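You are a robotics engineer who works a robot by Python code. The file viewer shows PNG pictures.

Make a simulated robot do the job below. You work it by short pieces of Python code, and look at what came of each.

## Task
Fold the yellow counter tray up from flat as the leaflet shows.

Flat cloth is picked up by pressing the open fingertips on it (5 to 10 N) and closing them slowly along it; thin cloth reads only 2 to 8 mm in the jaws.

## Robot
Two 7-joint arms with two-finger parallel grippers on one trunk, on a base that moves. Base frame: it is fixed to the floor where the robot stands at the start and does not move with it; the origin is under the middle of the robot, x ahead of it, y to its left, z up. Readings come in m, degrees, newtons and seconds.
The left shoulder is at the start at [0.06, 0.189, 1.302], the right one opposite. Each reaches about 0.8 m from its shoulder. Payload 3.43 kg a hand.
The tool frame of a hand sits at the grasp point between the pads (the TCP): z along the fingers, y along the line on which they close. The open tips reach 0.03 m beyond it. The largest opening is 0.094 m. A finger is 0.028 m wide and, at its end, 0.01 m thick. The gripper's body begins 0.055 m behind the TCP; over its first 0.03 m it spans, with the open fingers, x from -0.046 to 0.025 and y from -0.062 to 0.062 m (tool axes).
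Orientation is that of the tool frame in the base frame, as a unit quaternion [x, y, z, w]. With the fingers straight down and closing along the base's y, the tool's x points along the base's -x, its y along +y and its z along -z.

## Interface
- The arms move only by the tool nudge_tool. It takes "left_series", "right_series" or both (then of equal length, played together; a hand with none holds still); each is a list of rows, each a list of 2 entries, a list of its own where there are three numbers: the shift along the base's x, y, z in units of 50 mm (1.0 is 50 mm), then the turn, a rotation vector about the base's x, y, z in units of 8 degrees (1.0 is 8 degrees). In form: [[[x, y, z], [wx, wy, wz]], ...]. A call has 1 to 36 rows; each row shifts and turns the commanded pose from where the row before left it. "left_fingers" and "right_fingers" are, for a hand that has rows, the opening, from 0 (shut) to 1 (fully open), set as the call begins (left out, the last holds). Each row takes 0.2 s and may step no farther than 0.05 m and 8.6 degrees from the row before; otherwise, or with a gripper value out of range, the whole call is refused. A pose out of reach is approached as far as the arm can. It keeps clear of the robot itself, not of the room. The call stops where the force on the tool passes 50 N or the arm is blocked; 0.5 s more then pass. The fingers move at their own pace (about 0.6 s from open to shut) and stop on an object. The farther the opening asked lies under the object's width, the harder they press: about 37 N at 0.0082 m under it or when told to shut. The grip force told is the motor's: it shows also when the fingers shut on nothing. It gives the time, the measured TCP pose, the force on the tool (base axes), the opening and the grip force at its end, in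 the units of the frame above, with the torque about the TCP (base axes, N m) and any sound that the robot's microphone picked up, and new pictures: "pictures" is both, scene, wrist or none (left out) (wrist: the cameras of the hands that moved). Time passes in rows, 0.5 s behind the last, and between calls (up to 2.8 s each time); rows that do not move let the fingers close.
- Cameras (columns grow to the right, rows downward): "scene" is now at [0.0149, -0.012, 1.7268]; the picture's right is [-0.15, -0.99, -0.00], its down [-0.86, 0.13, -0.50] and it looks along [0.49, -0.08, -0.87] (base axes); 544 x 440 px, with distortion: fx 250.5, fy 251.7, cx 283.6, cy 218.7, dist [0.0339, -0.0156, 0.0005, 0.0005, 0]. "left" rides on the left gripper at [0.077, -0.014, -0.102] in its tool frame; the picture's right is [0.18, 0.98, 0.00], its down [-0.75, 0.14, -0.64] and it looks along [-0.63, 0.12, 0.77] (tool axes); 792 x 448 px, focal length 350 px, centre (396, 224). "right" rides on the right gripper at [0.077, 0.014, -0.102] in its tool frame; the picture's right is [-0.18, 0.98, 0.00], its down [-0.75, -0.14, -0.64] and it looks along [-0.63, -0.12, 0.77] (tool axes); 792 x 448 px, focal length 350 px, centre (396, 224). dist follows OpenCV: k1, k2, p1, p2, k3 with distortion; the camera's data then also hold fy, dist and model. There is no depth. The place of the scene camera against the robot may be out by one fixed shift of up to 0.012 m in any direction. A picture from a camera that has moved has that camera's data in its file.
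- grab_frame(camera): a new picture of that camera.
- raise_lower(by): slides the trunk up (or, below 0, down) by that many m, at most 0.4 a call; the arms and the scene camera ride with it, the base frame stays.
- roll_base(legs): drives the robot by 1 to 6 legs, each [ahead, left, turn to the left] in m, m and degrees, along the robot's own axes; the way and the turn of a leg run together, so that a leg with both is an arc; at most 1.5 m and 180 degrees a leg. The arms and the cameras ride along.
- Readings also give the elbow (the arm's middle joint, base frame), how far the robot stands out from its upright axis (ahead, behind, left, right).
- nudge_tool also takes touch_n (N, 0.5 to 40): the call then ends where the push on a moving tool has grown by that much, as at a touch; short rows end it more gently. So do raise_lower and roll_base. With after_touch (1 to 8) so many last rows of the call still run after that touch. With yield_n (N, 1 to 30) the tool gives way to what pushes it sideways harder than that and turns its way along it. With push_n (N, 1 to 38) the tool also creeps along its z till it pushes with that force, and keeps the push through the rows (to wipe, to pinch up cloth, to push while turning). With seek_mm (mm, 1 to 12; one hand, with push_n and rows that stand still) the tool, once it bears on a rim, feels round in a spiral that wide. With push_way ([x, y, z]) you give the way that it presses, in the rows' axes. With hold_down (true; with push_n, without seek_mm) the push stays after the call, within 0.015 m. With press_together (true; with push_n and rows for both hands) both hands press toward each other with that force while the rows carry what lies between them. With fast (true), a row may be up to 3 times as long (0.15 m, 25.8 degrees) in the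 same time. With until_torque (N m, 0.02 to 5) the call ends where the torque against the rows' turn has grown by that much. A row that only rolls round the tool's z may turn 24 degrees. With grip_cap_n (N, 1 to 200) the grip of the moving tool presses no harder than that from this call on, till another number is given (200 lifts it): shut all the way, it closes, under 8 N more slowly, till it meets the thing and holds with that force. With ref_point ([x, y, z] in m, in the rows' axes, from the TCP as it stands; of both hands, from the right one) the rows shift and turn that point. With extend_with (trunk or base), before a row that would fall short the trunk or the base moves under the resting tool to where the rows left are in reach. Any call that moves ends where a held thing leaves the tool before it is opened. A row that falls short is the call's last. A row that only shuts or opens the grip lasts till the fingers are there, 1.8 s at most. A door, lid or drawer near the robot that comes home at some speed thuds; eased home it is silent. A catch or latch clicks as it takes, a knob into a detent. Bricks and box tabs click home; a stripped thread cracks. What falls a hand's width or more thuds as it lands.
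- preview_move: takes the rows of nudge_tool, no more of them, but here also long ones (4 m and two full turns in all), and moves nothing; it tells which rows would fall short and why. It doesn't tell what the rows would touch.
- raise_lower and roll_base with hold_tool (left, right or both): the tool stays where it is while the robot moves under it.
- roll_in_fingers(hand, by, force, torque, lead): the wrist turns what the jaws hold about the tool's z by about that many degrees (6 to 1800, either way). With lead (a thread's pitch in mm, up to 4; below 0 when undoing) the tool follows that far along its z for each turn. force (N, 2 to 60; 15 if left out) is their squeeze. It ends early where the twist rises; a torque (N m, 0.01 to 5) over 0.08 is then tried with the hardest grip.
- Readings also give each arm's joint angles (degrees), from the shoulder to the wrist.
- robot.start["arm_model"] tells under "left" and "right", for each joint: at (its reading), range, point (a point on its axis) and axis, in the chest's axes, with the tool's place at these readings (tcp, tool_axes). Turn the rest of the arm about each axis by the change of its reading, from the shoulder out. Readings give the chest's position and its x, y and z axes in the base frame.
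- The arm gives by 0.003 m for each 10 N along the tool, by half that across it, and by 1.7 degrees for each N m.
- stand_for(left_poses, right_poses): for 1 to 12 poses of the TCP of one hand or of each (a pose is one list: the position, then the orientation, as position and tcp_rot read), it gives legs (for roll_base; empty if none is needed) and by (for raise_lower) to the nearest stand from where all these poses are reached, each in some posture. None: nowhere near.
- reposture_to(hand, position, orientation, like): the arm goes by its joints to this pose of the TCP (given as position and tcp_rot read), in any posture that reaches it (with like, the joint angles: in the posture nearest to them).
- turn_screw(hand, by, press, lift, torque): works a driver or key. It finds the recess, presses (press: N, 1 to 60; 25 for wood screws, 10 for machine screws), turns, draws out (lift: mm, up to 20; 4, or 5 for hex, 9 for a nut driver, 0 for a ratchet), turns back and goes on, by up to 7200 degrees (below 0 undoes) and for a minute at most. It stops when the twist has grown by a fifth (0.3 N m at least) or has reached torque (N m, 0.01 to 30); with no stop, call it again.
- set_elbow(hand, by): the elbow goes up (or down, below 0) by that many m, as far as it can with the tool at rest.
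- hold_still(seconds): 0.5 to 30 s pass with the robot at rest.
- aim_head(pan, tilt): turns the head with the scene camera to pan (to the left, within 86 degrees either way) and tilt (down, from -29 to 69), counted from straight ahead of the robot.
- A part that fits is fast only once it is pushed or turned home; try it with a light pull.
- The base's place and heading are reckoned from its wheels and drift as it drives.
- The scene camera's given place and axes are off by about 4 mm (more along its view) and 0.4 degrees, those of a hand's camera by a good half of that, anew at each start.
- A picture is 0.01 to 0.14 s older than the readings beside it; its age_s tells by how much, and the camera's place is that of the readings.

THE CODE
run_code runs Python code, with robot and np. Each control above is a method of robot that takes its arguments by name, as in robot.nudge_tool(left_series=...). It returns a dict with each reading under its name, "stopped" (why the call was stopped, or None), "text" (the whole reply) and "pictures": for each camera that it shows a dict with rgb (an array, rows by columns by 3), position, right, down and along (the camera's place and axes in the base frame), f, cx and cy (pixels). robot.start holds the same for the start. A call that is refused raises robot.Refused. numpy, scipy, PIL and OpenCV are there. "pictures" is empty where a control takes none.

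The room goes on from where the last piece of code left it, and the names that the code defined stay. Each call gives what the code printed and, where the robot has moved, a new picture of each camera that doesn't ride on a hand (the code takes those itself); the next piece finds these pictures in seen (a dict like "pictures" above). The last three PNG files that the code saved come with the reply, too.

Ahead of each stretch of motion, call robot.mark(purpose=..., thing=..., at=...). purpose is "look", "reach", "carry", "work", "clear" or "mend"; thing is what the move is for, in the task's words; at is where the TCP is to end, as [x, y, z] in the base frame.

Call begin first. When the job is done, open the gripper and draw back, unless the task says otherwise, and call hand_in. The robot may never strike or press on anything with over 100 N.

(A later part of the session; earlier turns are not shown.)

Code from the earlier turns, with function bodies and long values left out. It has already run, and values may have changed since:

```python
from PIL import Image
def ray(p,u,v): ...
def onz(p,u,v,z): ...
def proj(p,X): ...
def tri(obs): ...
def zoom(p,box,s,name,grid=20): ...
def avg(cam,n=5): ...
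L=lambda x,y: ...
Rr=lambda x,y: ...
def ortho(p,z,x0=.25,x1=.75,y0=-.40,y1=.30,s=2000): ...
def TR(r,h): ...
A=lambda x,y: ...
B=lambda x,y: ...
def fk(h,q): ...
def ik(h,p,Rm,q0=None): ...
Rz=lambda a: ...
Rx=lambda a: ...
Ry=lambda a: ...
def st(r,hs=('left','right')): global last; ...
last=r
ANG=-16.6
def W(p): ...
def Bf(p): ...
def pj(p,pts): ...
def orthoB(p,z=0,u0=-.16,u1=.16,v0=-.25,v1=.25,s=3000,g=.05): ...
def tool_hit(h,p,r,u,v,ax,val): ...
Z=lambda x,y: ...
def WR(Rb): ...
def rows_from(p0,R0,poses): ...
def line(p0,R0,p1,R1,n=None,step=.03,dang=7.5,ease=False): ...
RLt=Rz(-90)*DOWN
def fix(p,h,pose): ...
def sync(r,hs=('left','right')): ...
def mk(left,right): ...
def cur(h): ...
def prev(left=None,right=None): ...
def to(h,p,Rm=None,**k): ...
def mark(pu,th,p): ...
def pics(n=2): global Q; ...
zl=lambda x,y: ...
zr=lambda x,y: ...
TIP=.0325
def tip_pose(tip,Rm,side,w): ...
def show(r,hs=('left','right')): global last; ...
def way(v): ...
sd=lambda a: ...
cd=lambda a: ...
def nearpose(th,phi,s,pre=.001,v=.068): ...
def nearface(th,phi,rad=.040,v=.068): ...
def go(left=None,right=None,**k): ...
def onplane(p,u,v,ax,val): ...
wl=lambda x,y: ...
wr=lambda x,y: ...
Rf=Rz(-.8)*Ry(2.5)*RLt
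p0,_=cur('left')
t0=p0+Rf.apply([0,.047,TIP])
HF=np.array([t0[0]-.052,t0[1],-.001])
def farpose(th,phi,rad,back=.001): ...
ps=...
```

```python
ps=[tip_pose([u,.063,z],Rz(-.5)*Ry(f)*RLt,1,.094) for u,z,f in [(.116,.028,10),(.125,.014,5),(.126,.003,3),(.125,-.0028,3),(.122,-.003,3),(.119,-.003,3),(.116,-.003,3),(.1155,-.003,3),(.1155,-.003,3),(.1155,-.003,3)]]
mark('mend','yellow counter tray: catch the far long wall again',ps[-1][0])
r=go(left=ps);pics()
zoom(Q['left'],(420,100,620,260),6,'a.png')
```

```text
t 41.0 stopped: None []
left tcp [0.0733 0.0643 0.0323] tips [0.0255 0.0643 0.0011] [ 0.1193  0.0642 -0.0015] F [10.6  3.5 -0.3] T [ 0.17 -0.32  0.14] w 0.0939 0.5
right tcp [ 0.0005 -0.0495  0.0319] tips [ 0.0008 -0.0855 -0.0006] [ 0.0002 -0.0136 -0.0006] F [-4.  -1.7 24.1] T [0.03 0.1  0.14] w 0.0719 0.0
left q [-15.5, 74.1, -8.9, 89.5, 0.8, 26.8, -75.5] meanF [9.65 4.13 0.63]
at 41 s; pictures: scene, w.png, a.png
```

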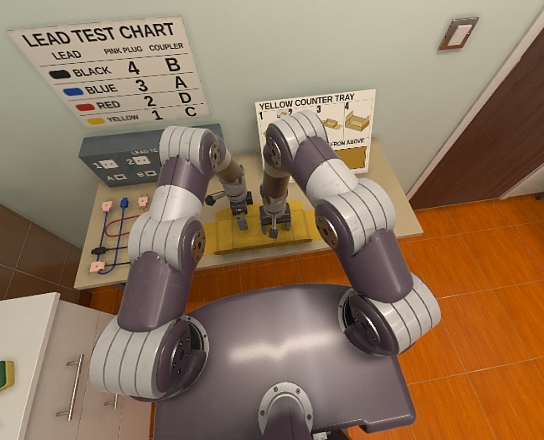

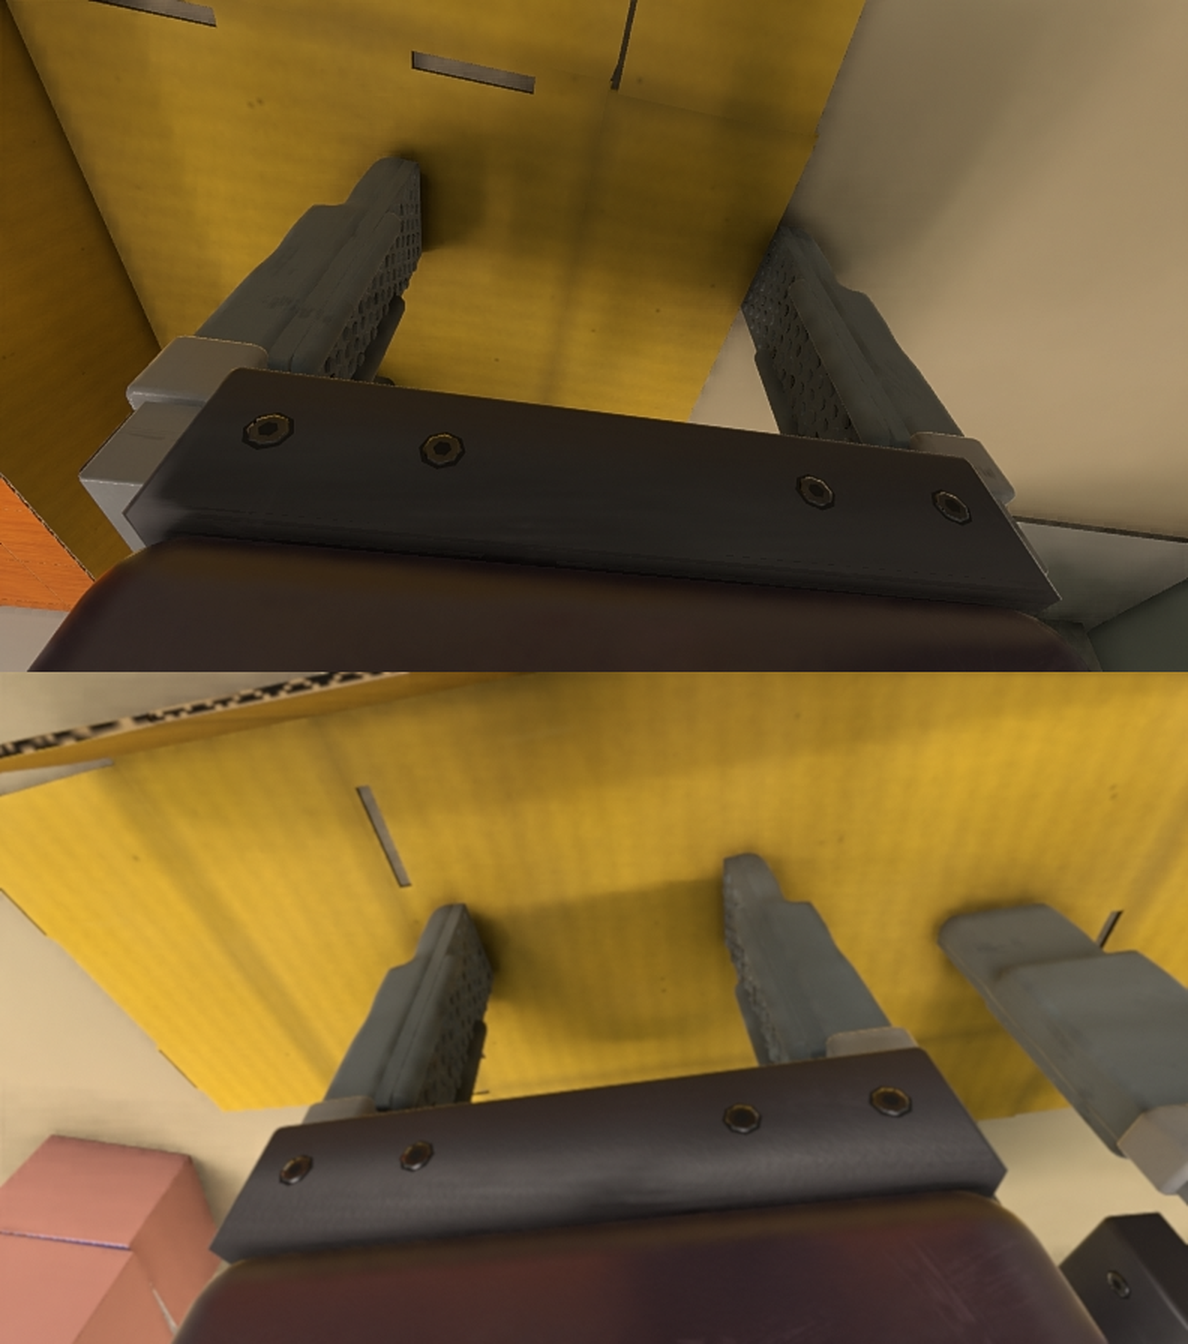

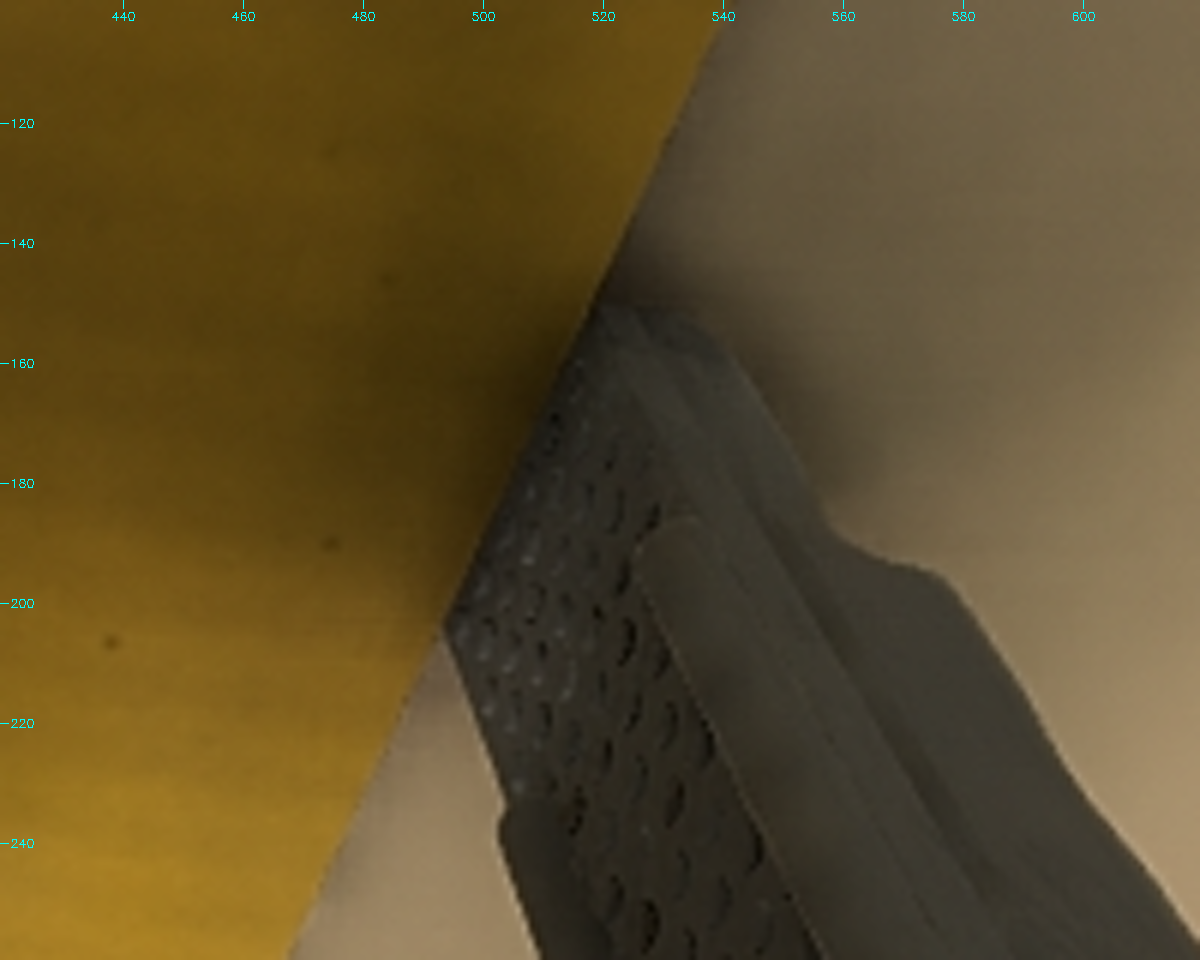

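```python
def farp(th,phi,du=0,dz=0): return tip_pose([.1155-.052*(1-cd(th))+du,.063,-.003+.052*(sd(th)-sd(2))+dz],Rz(-.5)*Ry(phi)*RLt,1,.094)
ps=[farp(8,5),farp(16,9),farp(24,13),farp(32,15),farp(32,15)]
mark('work','yellow counter tray: fold the far long wall up',ps[-1][0])
r=go(left=ps,pictures='wrist');zoom(r['pictures']['left'],(420,100,620,260),6,'a.png');pics()
```

```text
t 42.2 stopped: None []
left tcp [0.0722 0.0635 0.0668] tips [0.0188 0.0639 0.0467] [0.1099 0.0631 0.0239] F [6.3 1.5 0.3] T [ 0.03 -0.21  0.12] w 0.0939 0.6
right tcp [-0.0003 -0.0485  0.0324] tips [ 0.0001 -0.0845 -0.0001] [-0.0007 -0.0126 -0.0001] F [-4.1 -0.8 24. ] T [-0.02  0.11  0.18] w 0.0719 0.0
left q [-14.3, 76.4, -12.3, 79.6, 4.3, 50.0, -79.6] meanF None
at 42 s; pictures: scene, a.png, w.png
```

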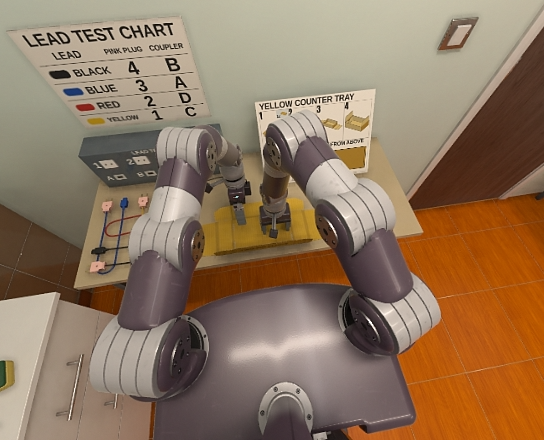

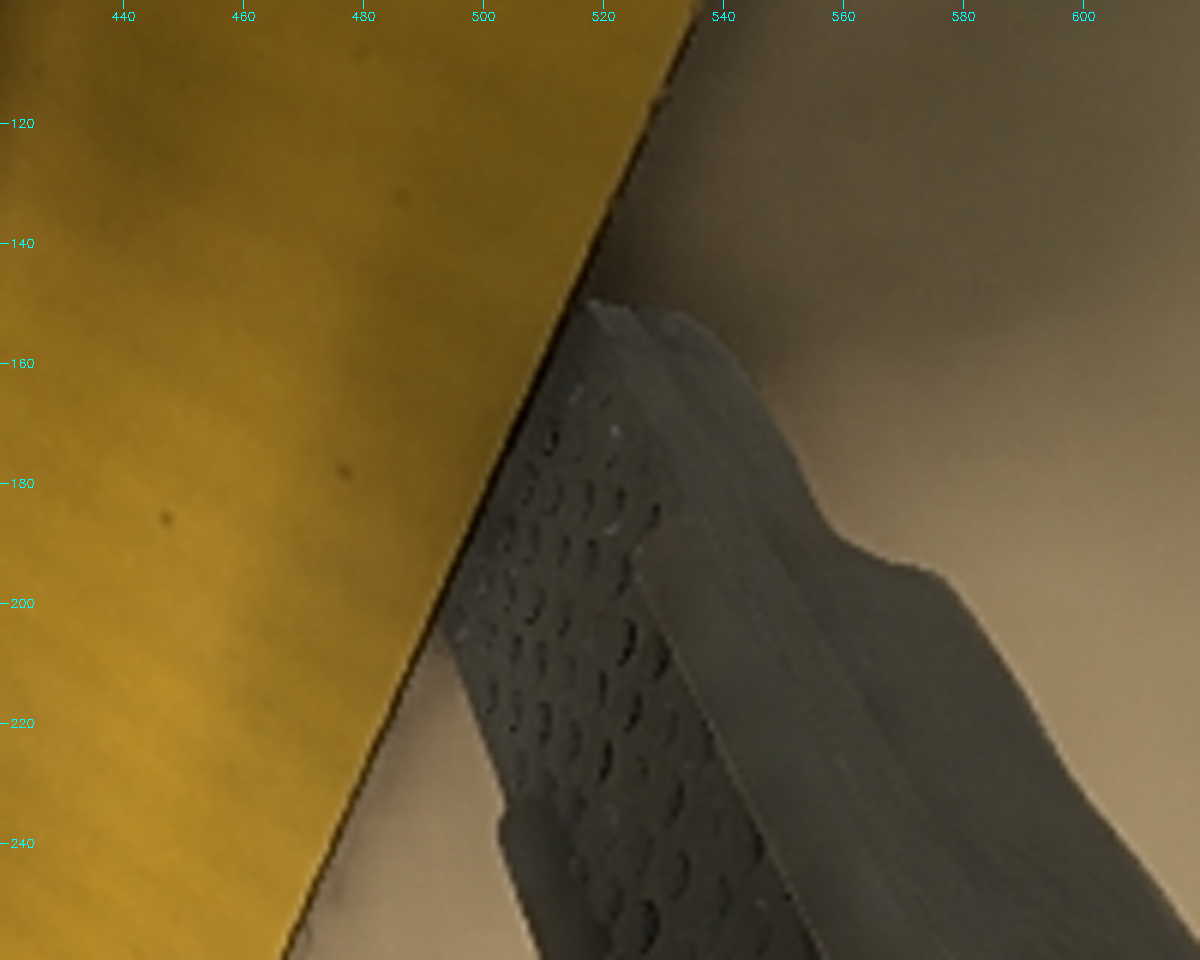

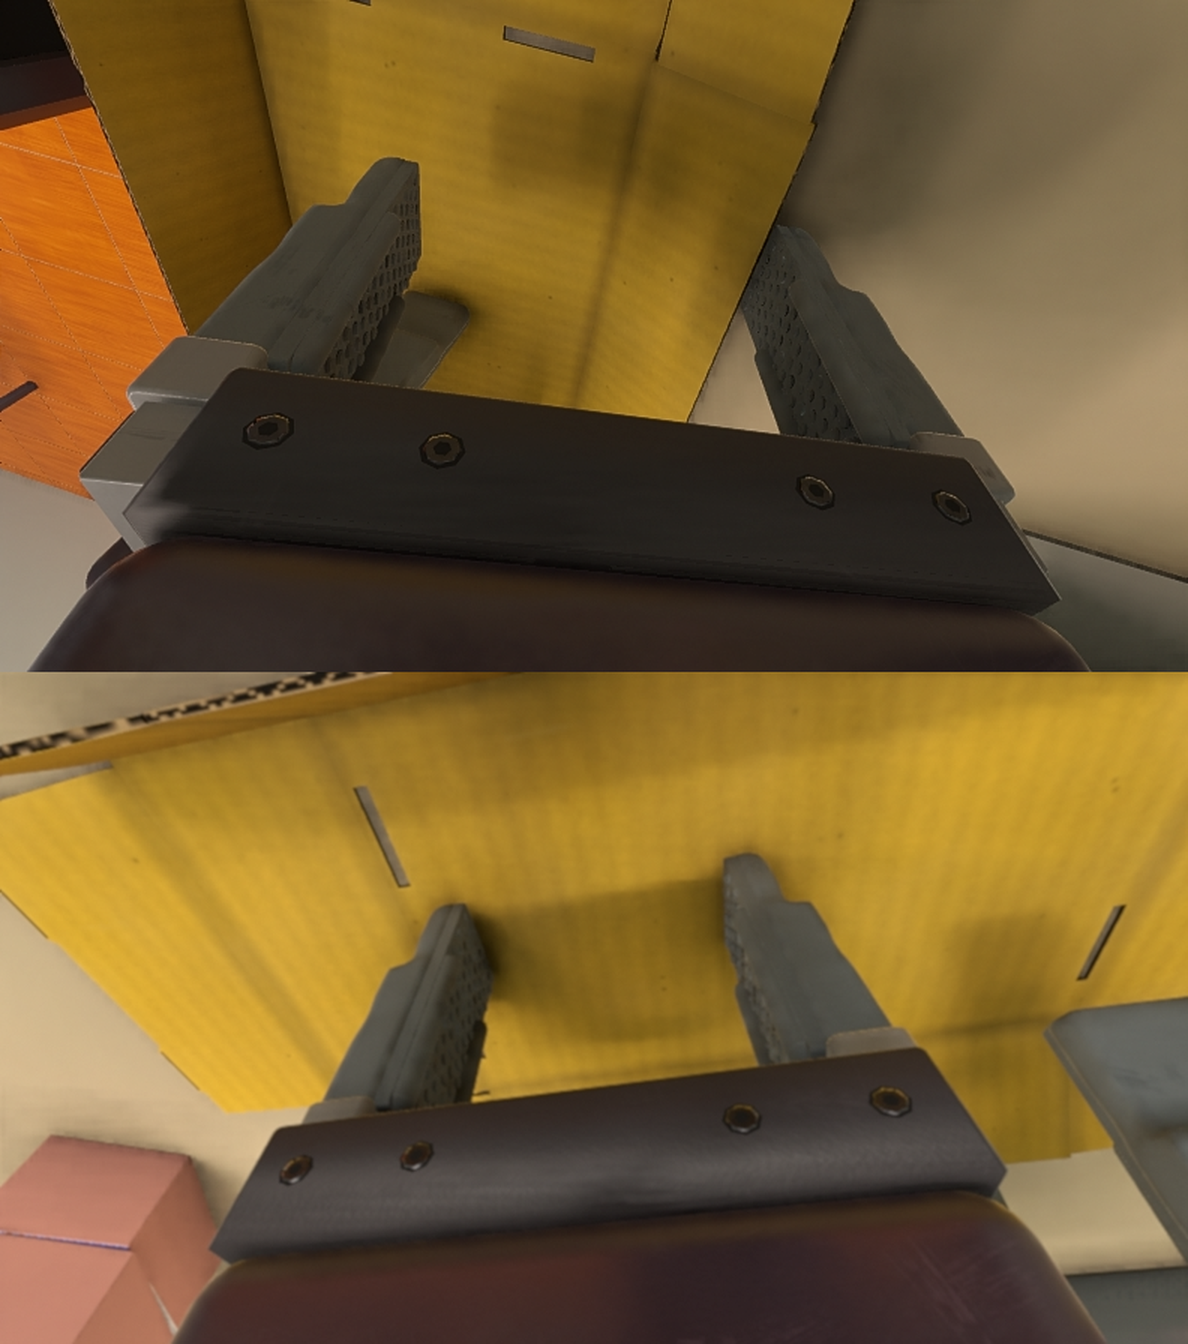

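```python
print(onplane(*wl(657,60),2,0),onplane(*wl(612,255),2,0),onplane(*wl(548,44),2,0))
p,Rm=TR(last,'left');ta=Bf(p+Rm.apply([0,.047,TIP]))
th0=np.degrees(np.arcsin((ta[2]+.001)/.0525));HF=np.array([ta[0]-.0525*cd(th0),.063,-.001]);print(th0,HF)
def farpose(th,phi,rad,back=0.):
    return tip_pose(HF+[rad*cd(th)+back*sd(th),0,rad*sd(th)-back*cd(th)],Rz(-.3)*Ry(phi)*RLt,1,.094)
ps=[farpose(t,15,rad) for t,rad in [(33,.0485),(41,.0485),(49,.048),(57,.048),(65,.047),(65,.047)]]
r=go(left=ps);pics();zoom(Q['left'],(420,100,620,260),6,'a.png')
```

```text
[0.0666 0.1031 0.    ] [0.0668 0.0386 0.    ] [0.0346 0.1001 0.    ]
28.274664992959572 [ 0.0637  0.063  -0.001 ]
t 43.5 stopped: None []
left tcp [0.0446 0.0642 0.086 ] tips [-0.0089  0.0646  0.0661] [0.0821 0.0638 0.0429] F [ 3.2 -0.8  1.1] T [-0.05 -0.12  0.04] w 0.0939 0.0
right tcp [-0.0003 -0.0485  0.0324] tips [ 0.0001 -0.0845 -0.0001] [-0.0007 -0.0126 -0.0001] F [-4.1  0.4 23.8] T [-0.05  0.13  0.21] w 0.0719 0.1
left q [-14.9, 69.6, -10.5, 88.9, 4.9, 45.8, -79.7] meanF None
at 44 s; pictures: scene, w.png, a.png
```

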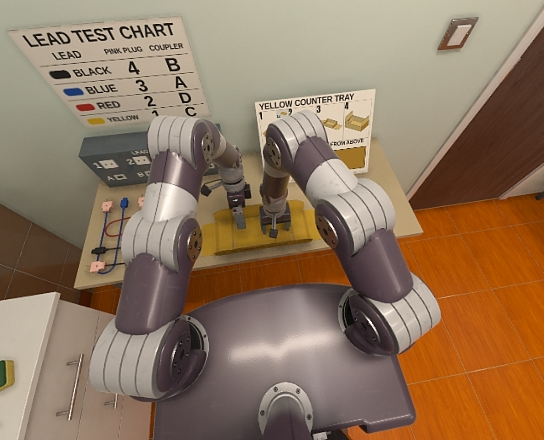

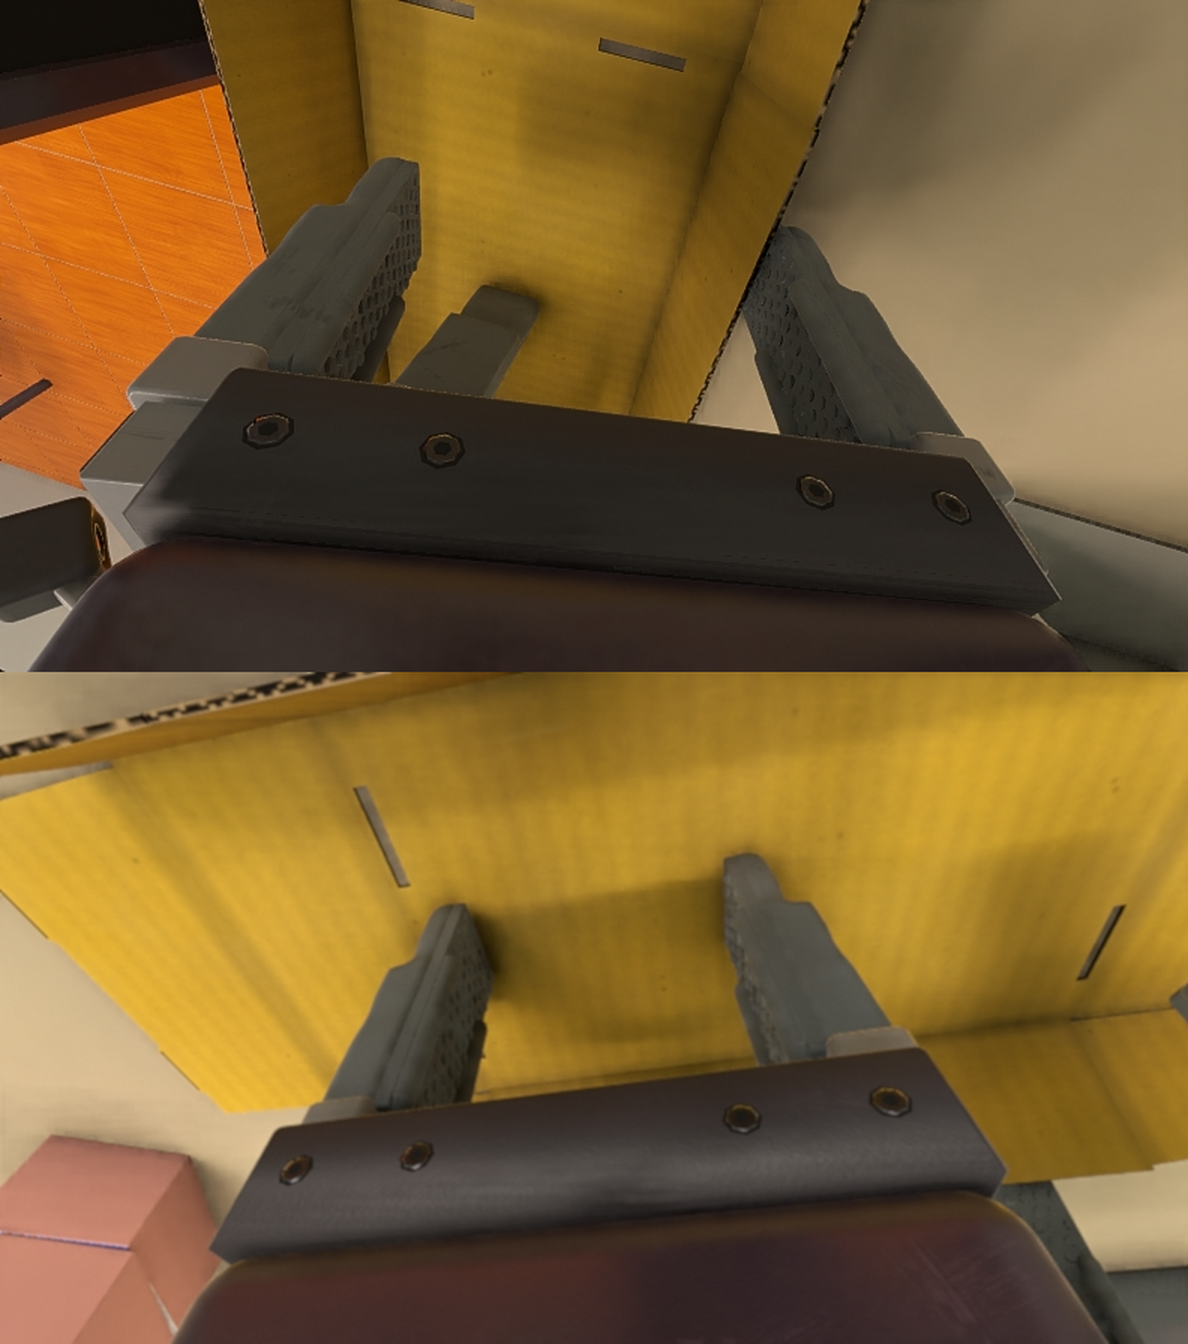

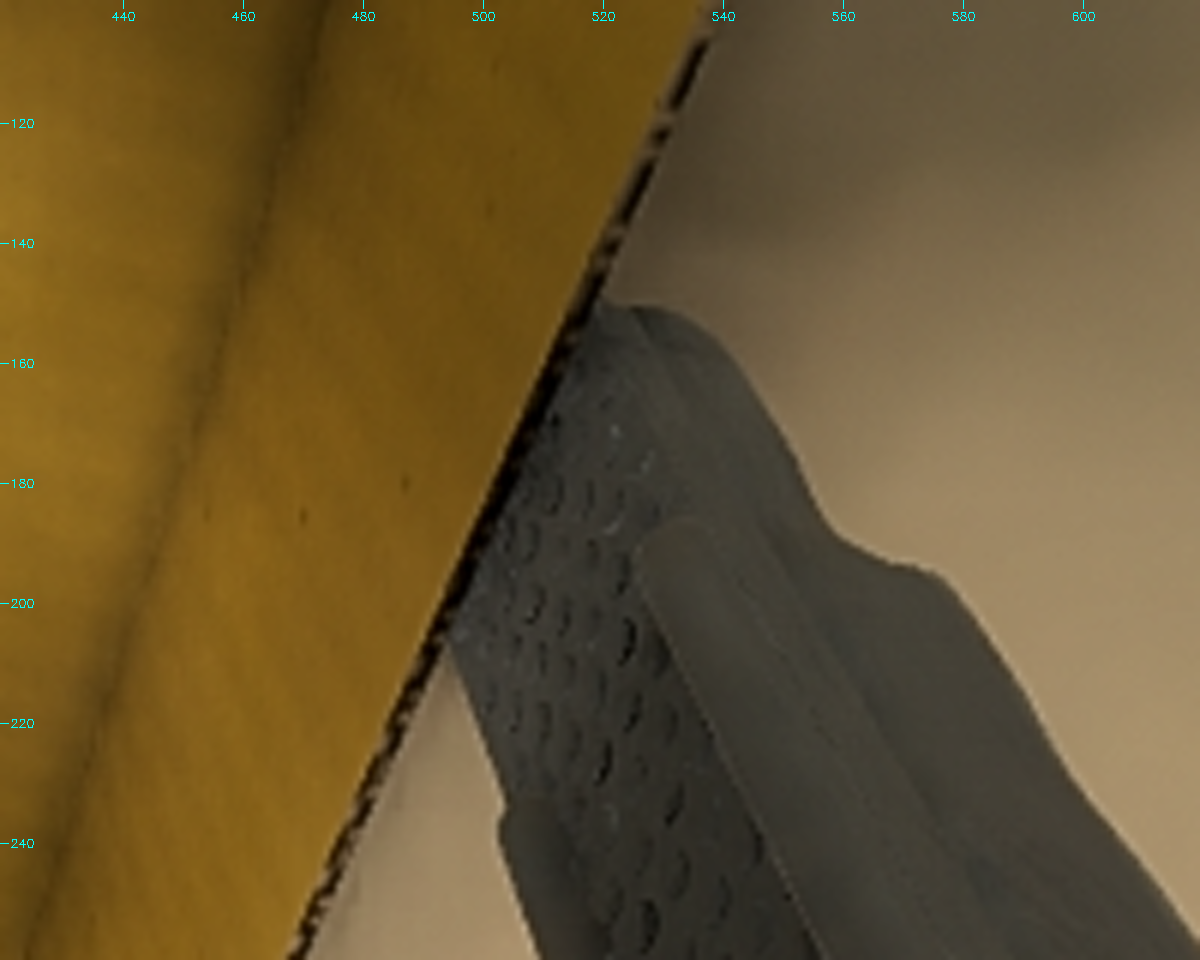

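```python
HF=np.array([.0645,.064,0.])
def farface(th,phi,rad=.040,w=.066): return tip_pose(HF+[rad*cd(th)+.0018*sd(th),0,rad*sd(th)-.0018*cd(th)],Ry(phi)*RLt,1,w)
ps=[farface(t,f) for t,f in [(86,13),(98,10),(111,8),(124,6),(136,5),(146,5),(153,5),(157,5),(157,5),(157,5),(157,5)]]
mark('work','yellow counter tray: set the far long crease',ps[-1][0])
r=go(left=ps,lw=.066);pics()
```

```text
t 45.8 stopped: None []
left tcp [-0.0002  0.0647  0.0545] tips [-0.0356  0.0646  0.0243] [0.0309 0.0647 0.0198] F [4.1 1.9 8. ] T [ 0.05 -0.37  0.02] w 0.0666 2.3
right tcp [-0.0002 -0.0485  0.0324] tips [ 0.0002 -0.0844 -0.0001] [-0.0006 -0.0125 -0.0001] F [-3.5 -2.1 24.3] T [-0.05  0.09  0.24] w 0.0719 0.0
left q [-17.8, 62.5, -3.3, 106.4, 4.0, 18.1, -76.2] meanF [4.6  1.65 8.62]
at 47 s; pictures: scene, w.png
```

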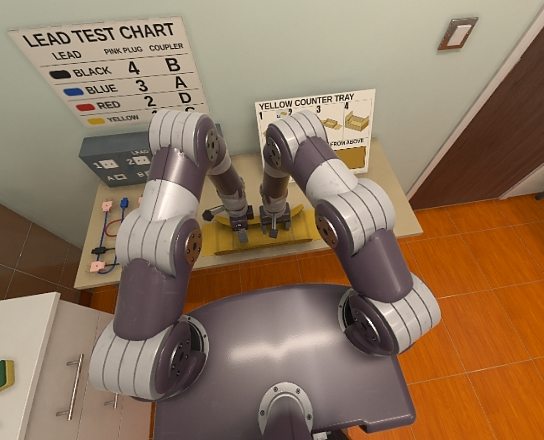

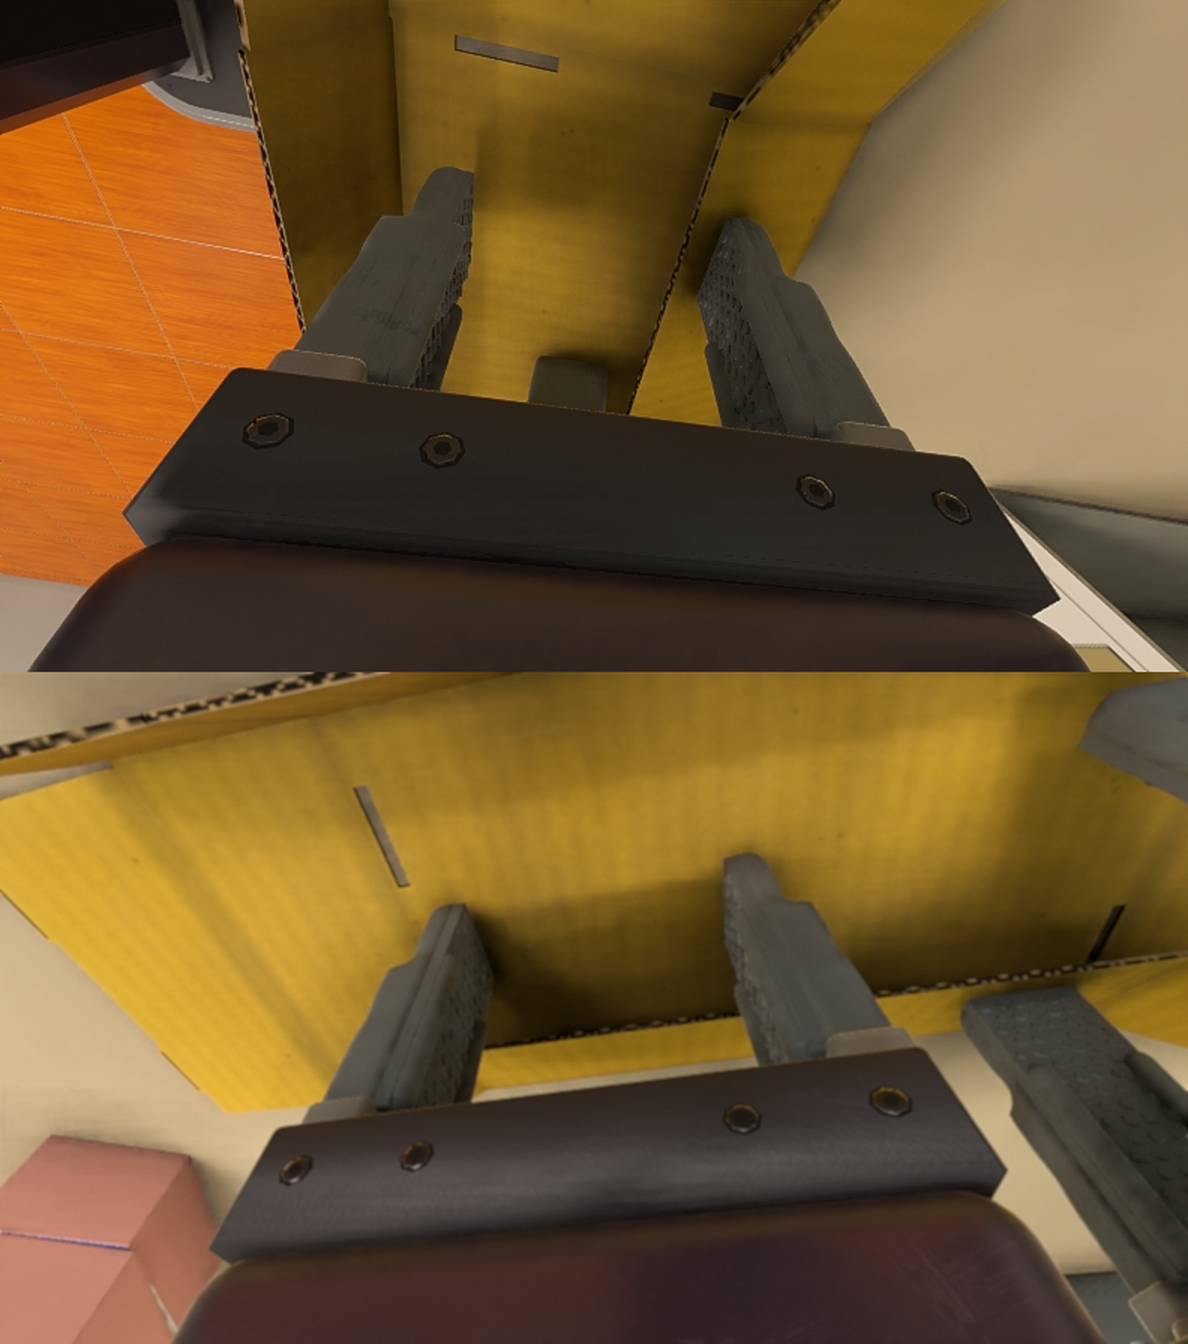

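```python
r=robot.hold_still(seconds=1.5);print(Rz(-ANG).apply(r['left_mean force']))
ps=[farface(143,4),farface(125,3,.038),farface(103,2,.035),farface(78,1,.033),tip_pose([.083,.080,.027],RLt,1,.066),tip_pose([.090,.110,.021],RLt,1,.066),tip_pose([.092,.140,.018],RLt,1,.066),tip_pose([.088,.160,.018],RLt,1,.066)]
mark('reach','yellow counter tray: far left ear',ps[-1][0])
r=go(left=ps);pics()
```

```text
[ 3.4905 -0.4725  5.67  ]
t 51.1 stopped: None []
left tcp [0.0543 0.1604 0.0489] tips [0.0214 0.1603 0.0162] [0.0877 0.1604 0.0166] F [ 0.3 -0.1  0. ] T [ 0.04 -0.02  0.  ] w 0.0663 0.0
right tcp [-0.0002 -0.0485  0.0324] tips [ 0.0002 -0.0844 -0.0001] [-0.0006 -0.0125 -0.0001] F [-3.3 -1.  26.8] T [-0.04  0.12  0.21] w 0.0719 0.1
left q [-3.5, 64.9, -3.0, 99.8, 0.2, 17.8, -86.9] meanF None
at 51 s; pictures: scene, w.png
```

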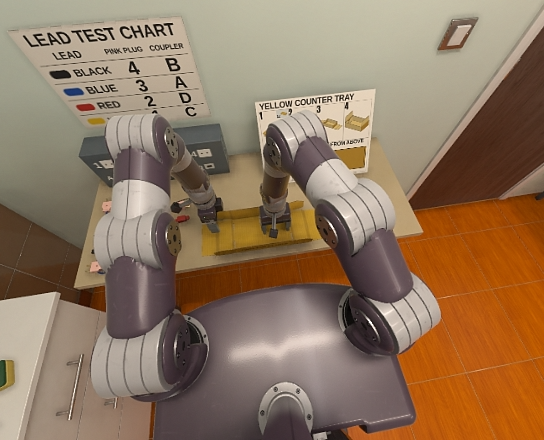

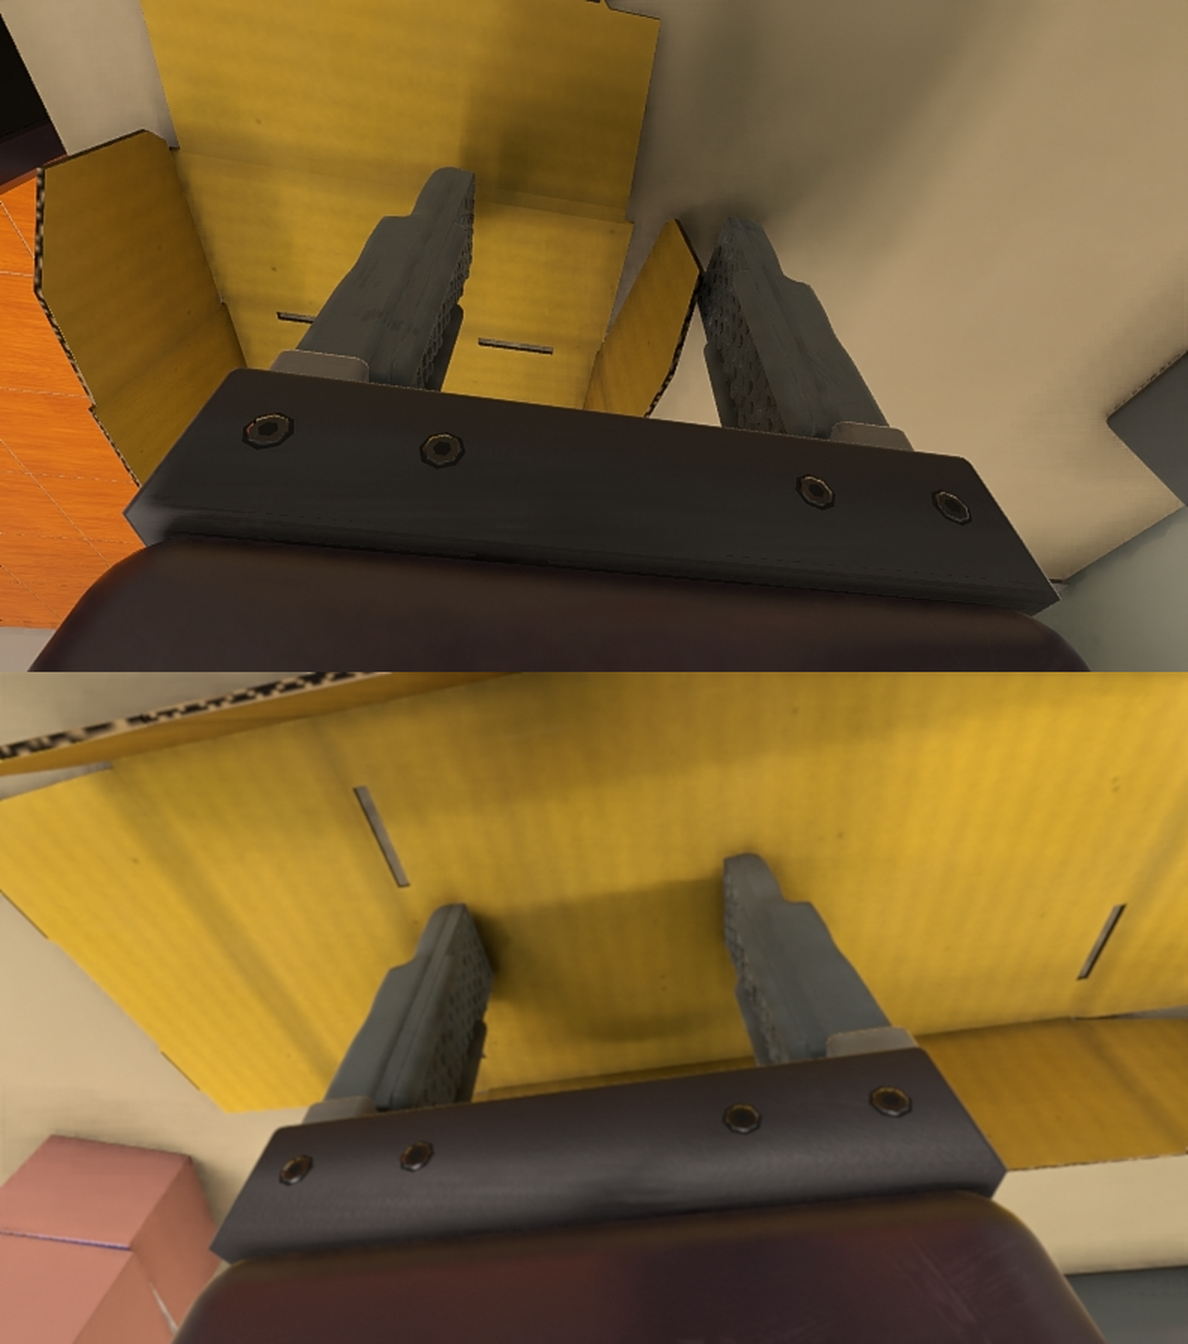

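```python
def wallang(obs,hu,su,r=.0518):
    o,d=ray(*obs);o=Bf(o);d=Rz(-ANG).apply(d);out=[]
    ths=np.arange(0,180,.1);P=np.stack([hu+su*r*cd(ths),r*sd(ths)-.0008],1)-o[[0,2]];c=P[:,0]*d[2]-P[:,1]*d[0]
    return ths[np.where(np.diff(np.sign(c))!=0)[0]]
print(wallang(wr(1050,1165),.0655,1),wallang(wr(200,711),-.065,-1),onplane(*wr(1000,1027),2,0))
print([onplane(*q,2,0) for q in (wl(515,346),wl(600,352),wl(222,302),wl(633,223),wl(659,18),wl(178,149))])
print(onplane(*wl(92,408),1,.103),onplane(*wl(677,219),1,.165),onplane(*wl(701,272),1,.165),onplane(*wl(675,367),1,.14))
Image.fromarray(orthoB(Q['left'],0,-.1,.1,.07,.23,6000,.01)).save('b.png')
```

```text
[36.9 83.9] [81.3] [0.0666 0.0819 0.    ]
[array([0.036 , 0.1011, 0.    ]), array([0.0675, 0.1038, 0.    ]), array([-0.0645,  0.1031,  0.    ]), array([0.0672, 0.1579, 0.    ]), array([0.0606, 0.2123, 0.    ]), array([-0.0627,  0.1571,  0.    ])]
[-0.0722  0.103   0.0497] [0.0782 0.165  0.0069] [0.0809 0.165  0.0343] [0.0802 0.14   0.0432]
at 51 s; pictures: b.png
```

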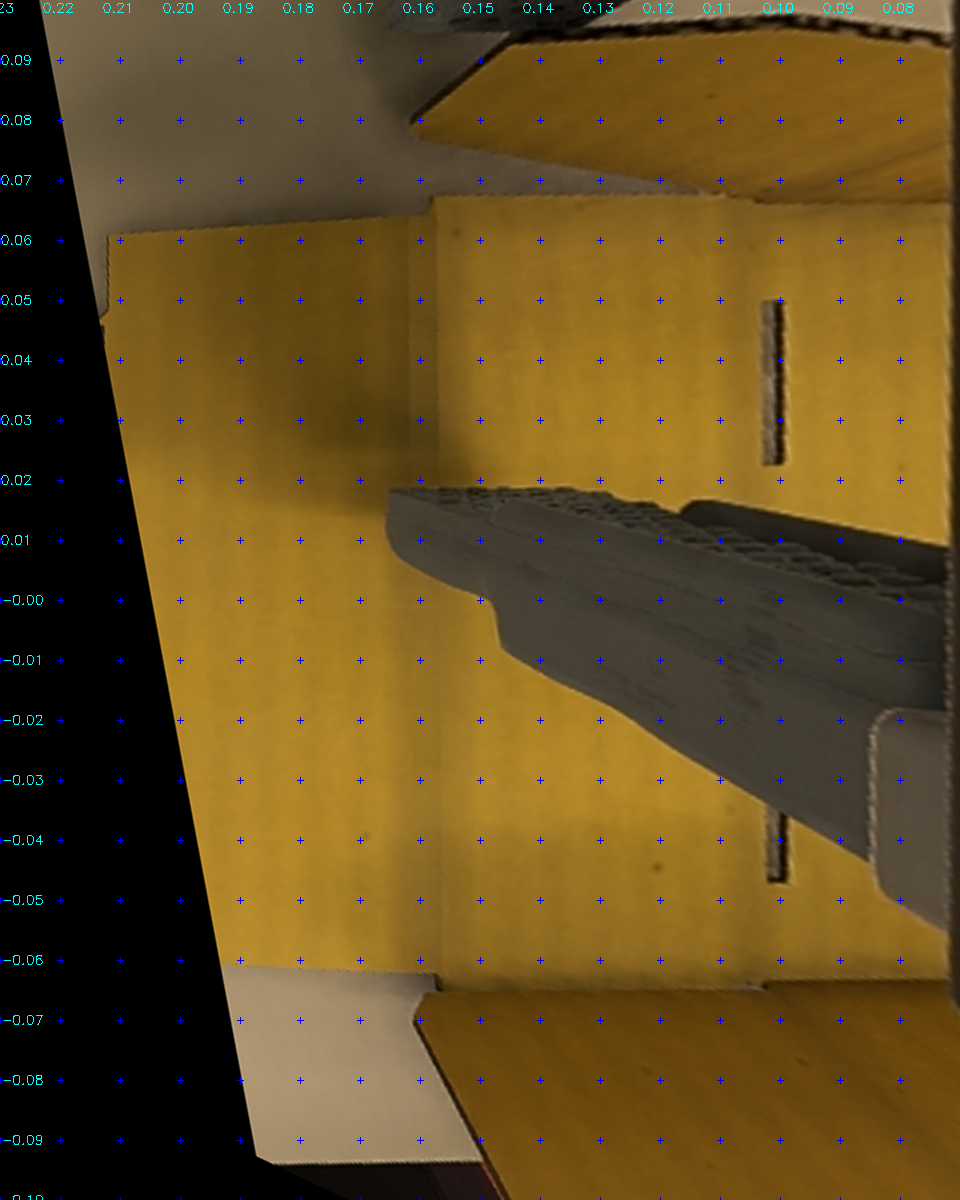

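```python
def ear_post(al,H,su,sv,hu,hv,rad):
    # centre of a finger post (half sizes hu,hv) whose leading corner bears on the ear at radius rad
    d=np.array([-sd(al),cd(al)]);n=np.array([cd(al),sd(al)])
    c=(rad*d+[hu,hv]) if al<=90 else ((rad-2*hu)*d+[-hu,hv])
    c=c+.001*n
    return np.array([H[0]+su*c[0],H[1]+sv*c[1]])
def fl(al,z=.018,w=.066):
    c=ear_post(al,(.069,.103),1,1,.005,.014,.046);return tip_pose([c[0]-.005,c[1],z],RLt,1,w)
ps=[fl(a) for a in [-5,15,35,55,75,90,110,128,143,153,157,157,157]]
mark('work','yellow counter tray: fold the far left ear in',ps[-1][0])
r=go(left=ps);pics()
```

```text
t 53.8 stopped: None []
left tcp [0.009  0.084  0.0499] tips [-0.0239  0.0839  0.0172] [0.0424 0.084  0.0176] F [-0.8 -0.2 -1. ] T [0.01 0.   0.01] w 0.0663 0.0
right tcp [-0.0001 -0.0485  0.0324] tips [ 0.0003 -0.0844 -0.0001] [-0.0005 -0.0125 -0.0001] F [-2.6 -0.7 27. ] T [-0.05  0.13  0.17] w 0.0719 0.0
left q [-15.2, 60.7, 0.8, 106.3, -0.2, 11.9, -74.9] meanF [ 0.05  0.78 -0.38]
at 54 s; pictures: scene, w.png
```

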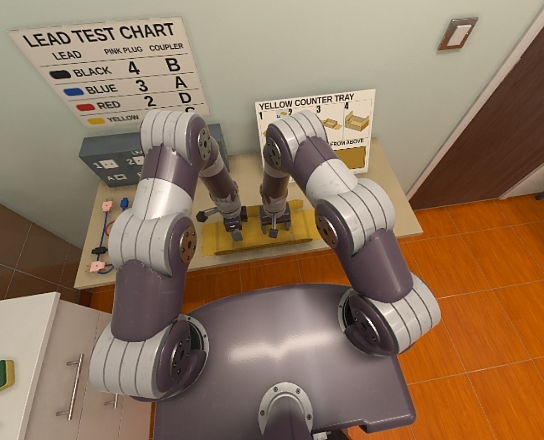

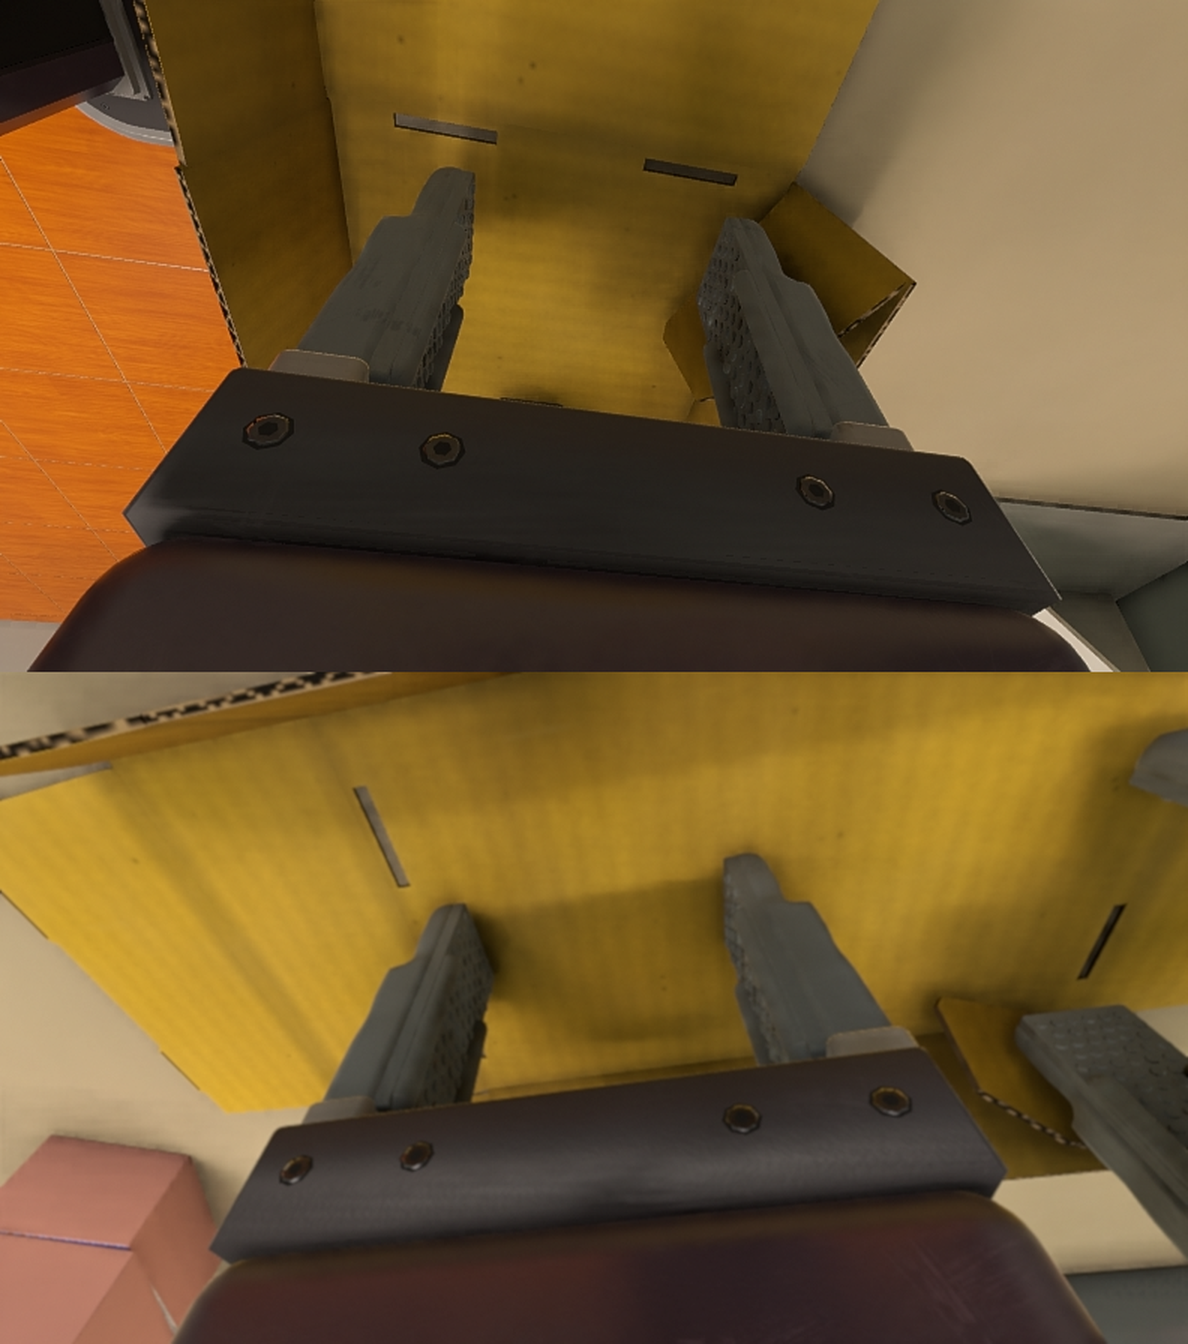

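```python
X,e=tri([wl(664,338),wr(938,1003)]);X=Bf(X);print(X,e,np.degrees(np.arctan2(.0675-X[0],X[1]-.103)))
X,e=tri([wl(694,400),wr(978,1092)]);print(Bf(X),e);print(onplane(*wl(914,285),1,.103))
```

```text
[0.0392 0.0486 0.0134] [0.0005, 0.0005] 152.5198106592915
[0.0465 0.0477 0.0407] [0.0008, 0.0008]
[0.0779 0.103  0.0505]
at 54 s; pictures: none, as the robot has not moved
```

```python
ps=[fl(140),fl(118,.02),fl(95,.026),fl(72,.038),(np.array([-.008,.142,.0925]),RLt),(np.array([-.030,.150,.098]),RLt)]
mark('reach','yellow counter tray: near left ear',[-.098,.163,.05])
r=go(left=ps);pics()
```

```text
t 55.5 stopped: None []
left tcp [-0.0319  0.1509  0.0961] tips [-0.0647  0.1508  0.0633] [0.0016 0.1508 0.0639] F [-0.2  0.2 -1.2] T [ 0.03  0.01 -0.05] w 0.0663 0.1
right tcp [-0.0001 -0.0485  0.0324] tips [ 0.0002 -0.0844 -0.0001] [-0.0004 -0.0125 -0.0001] F [-2.8 -0.9 26.6] T [-0.01  0.1   0.13] w 0.0719 0.0
left q [-6.0, 47.8, 4.2, 120.7, 0.6, 6.8, -84.9] meanF None
at 55 s; pictures: scene, w.png
```

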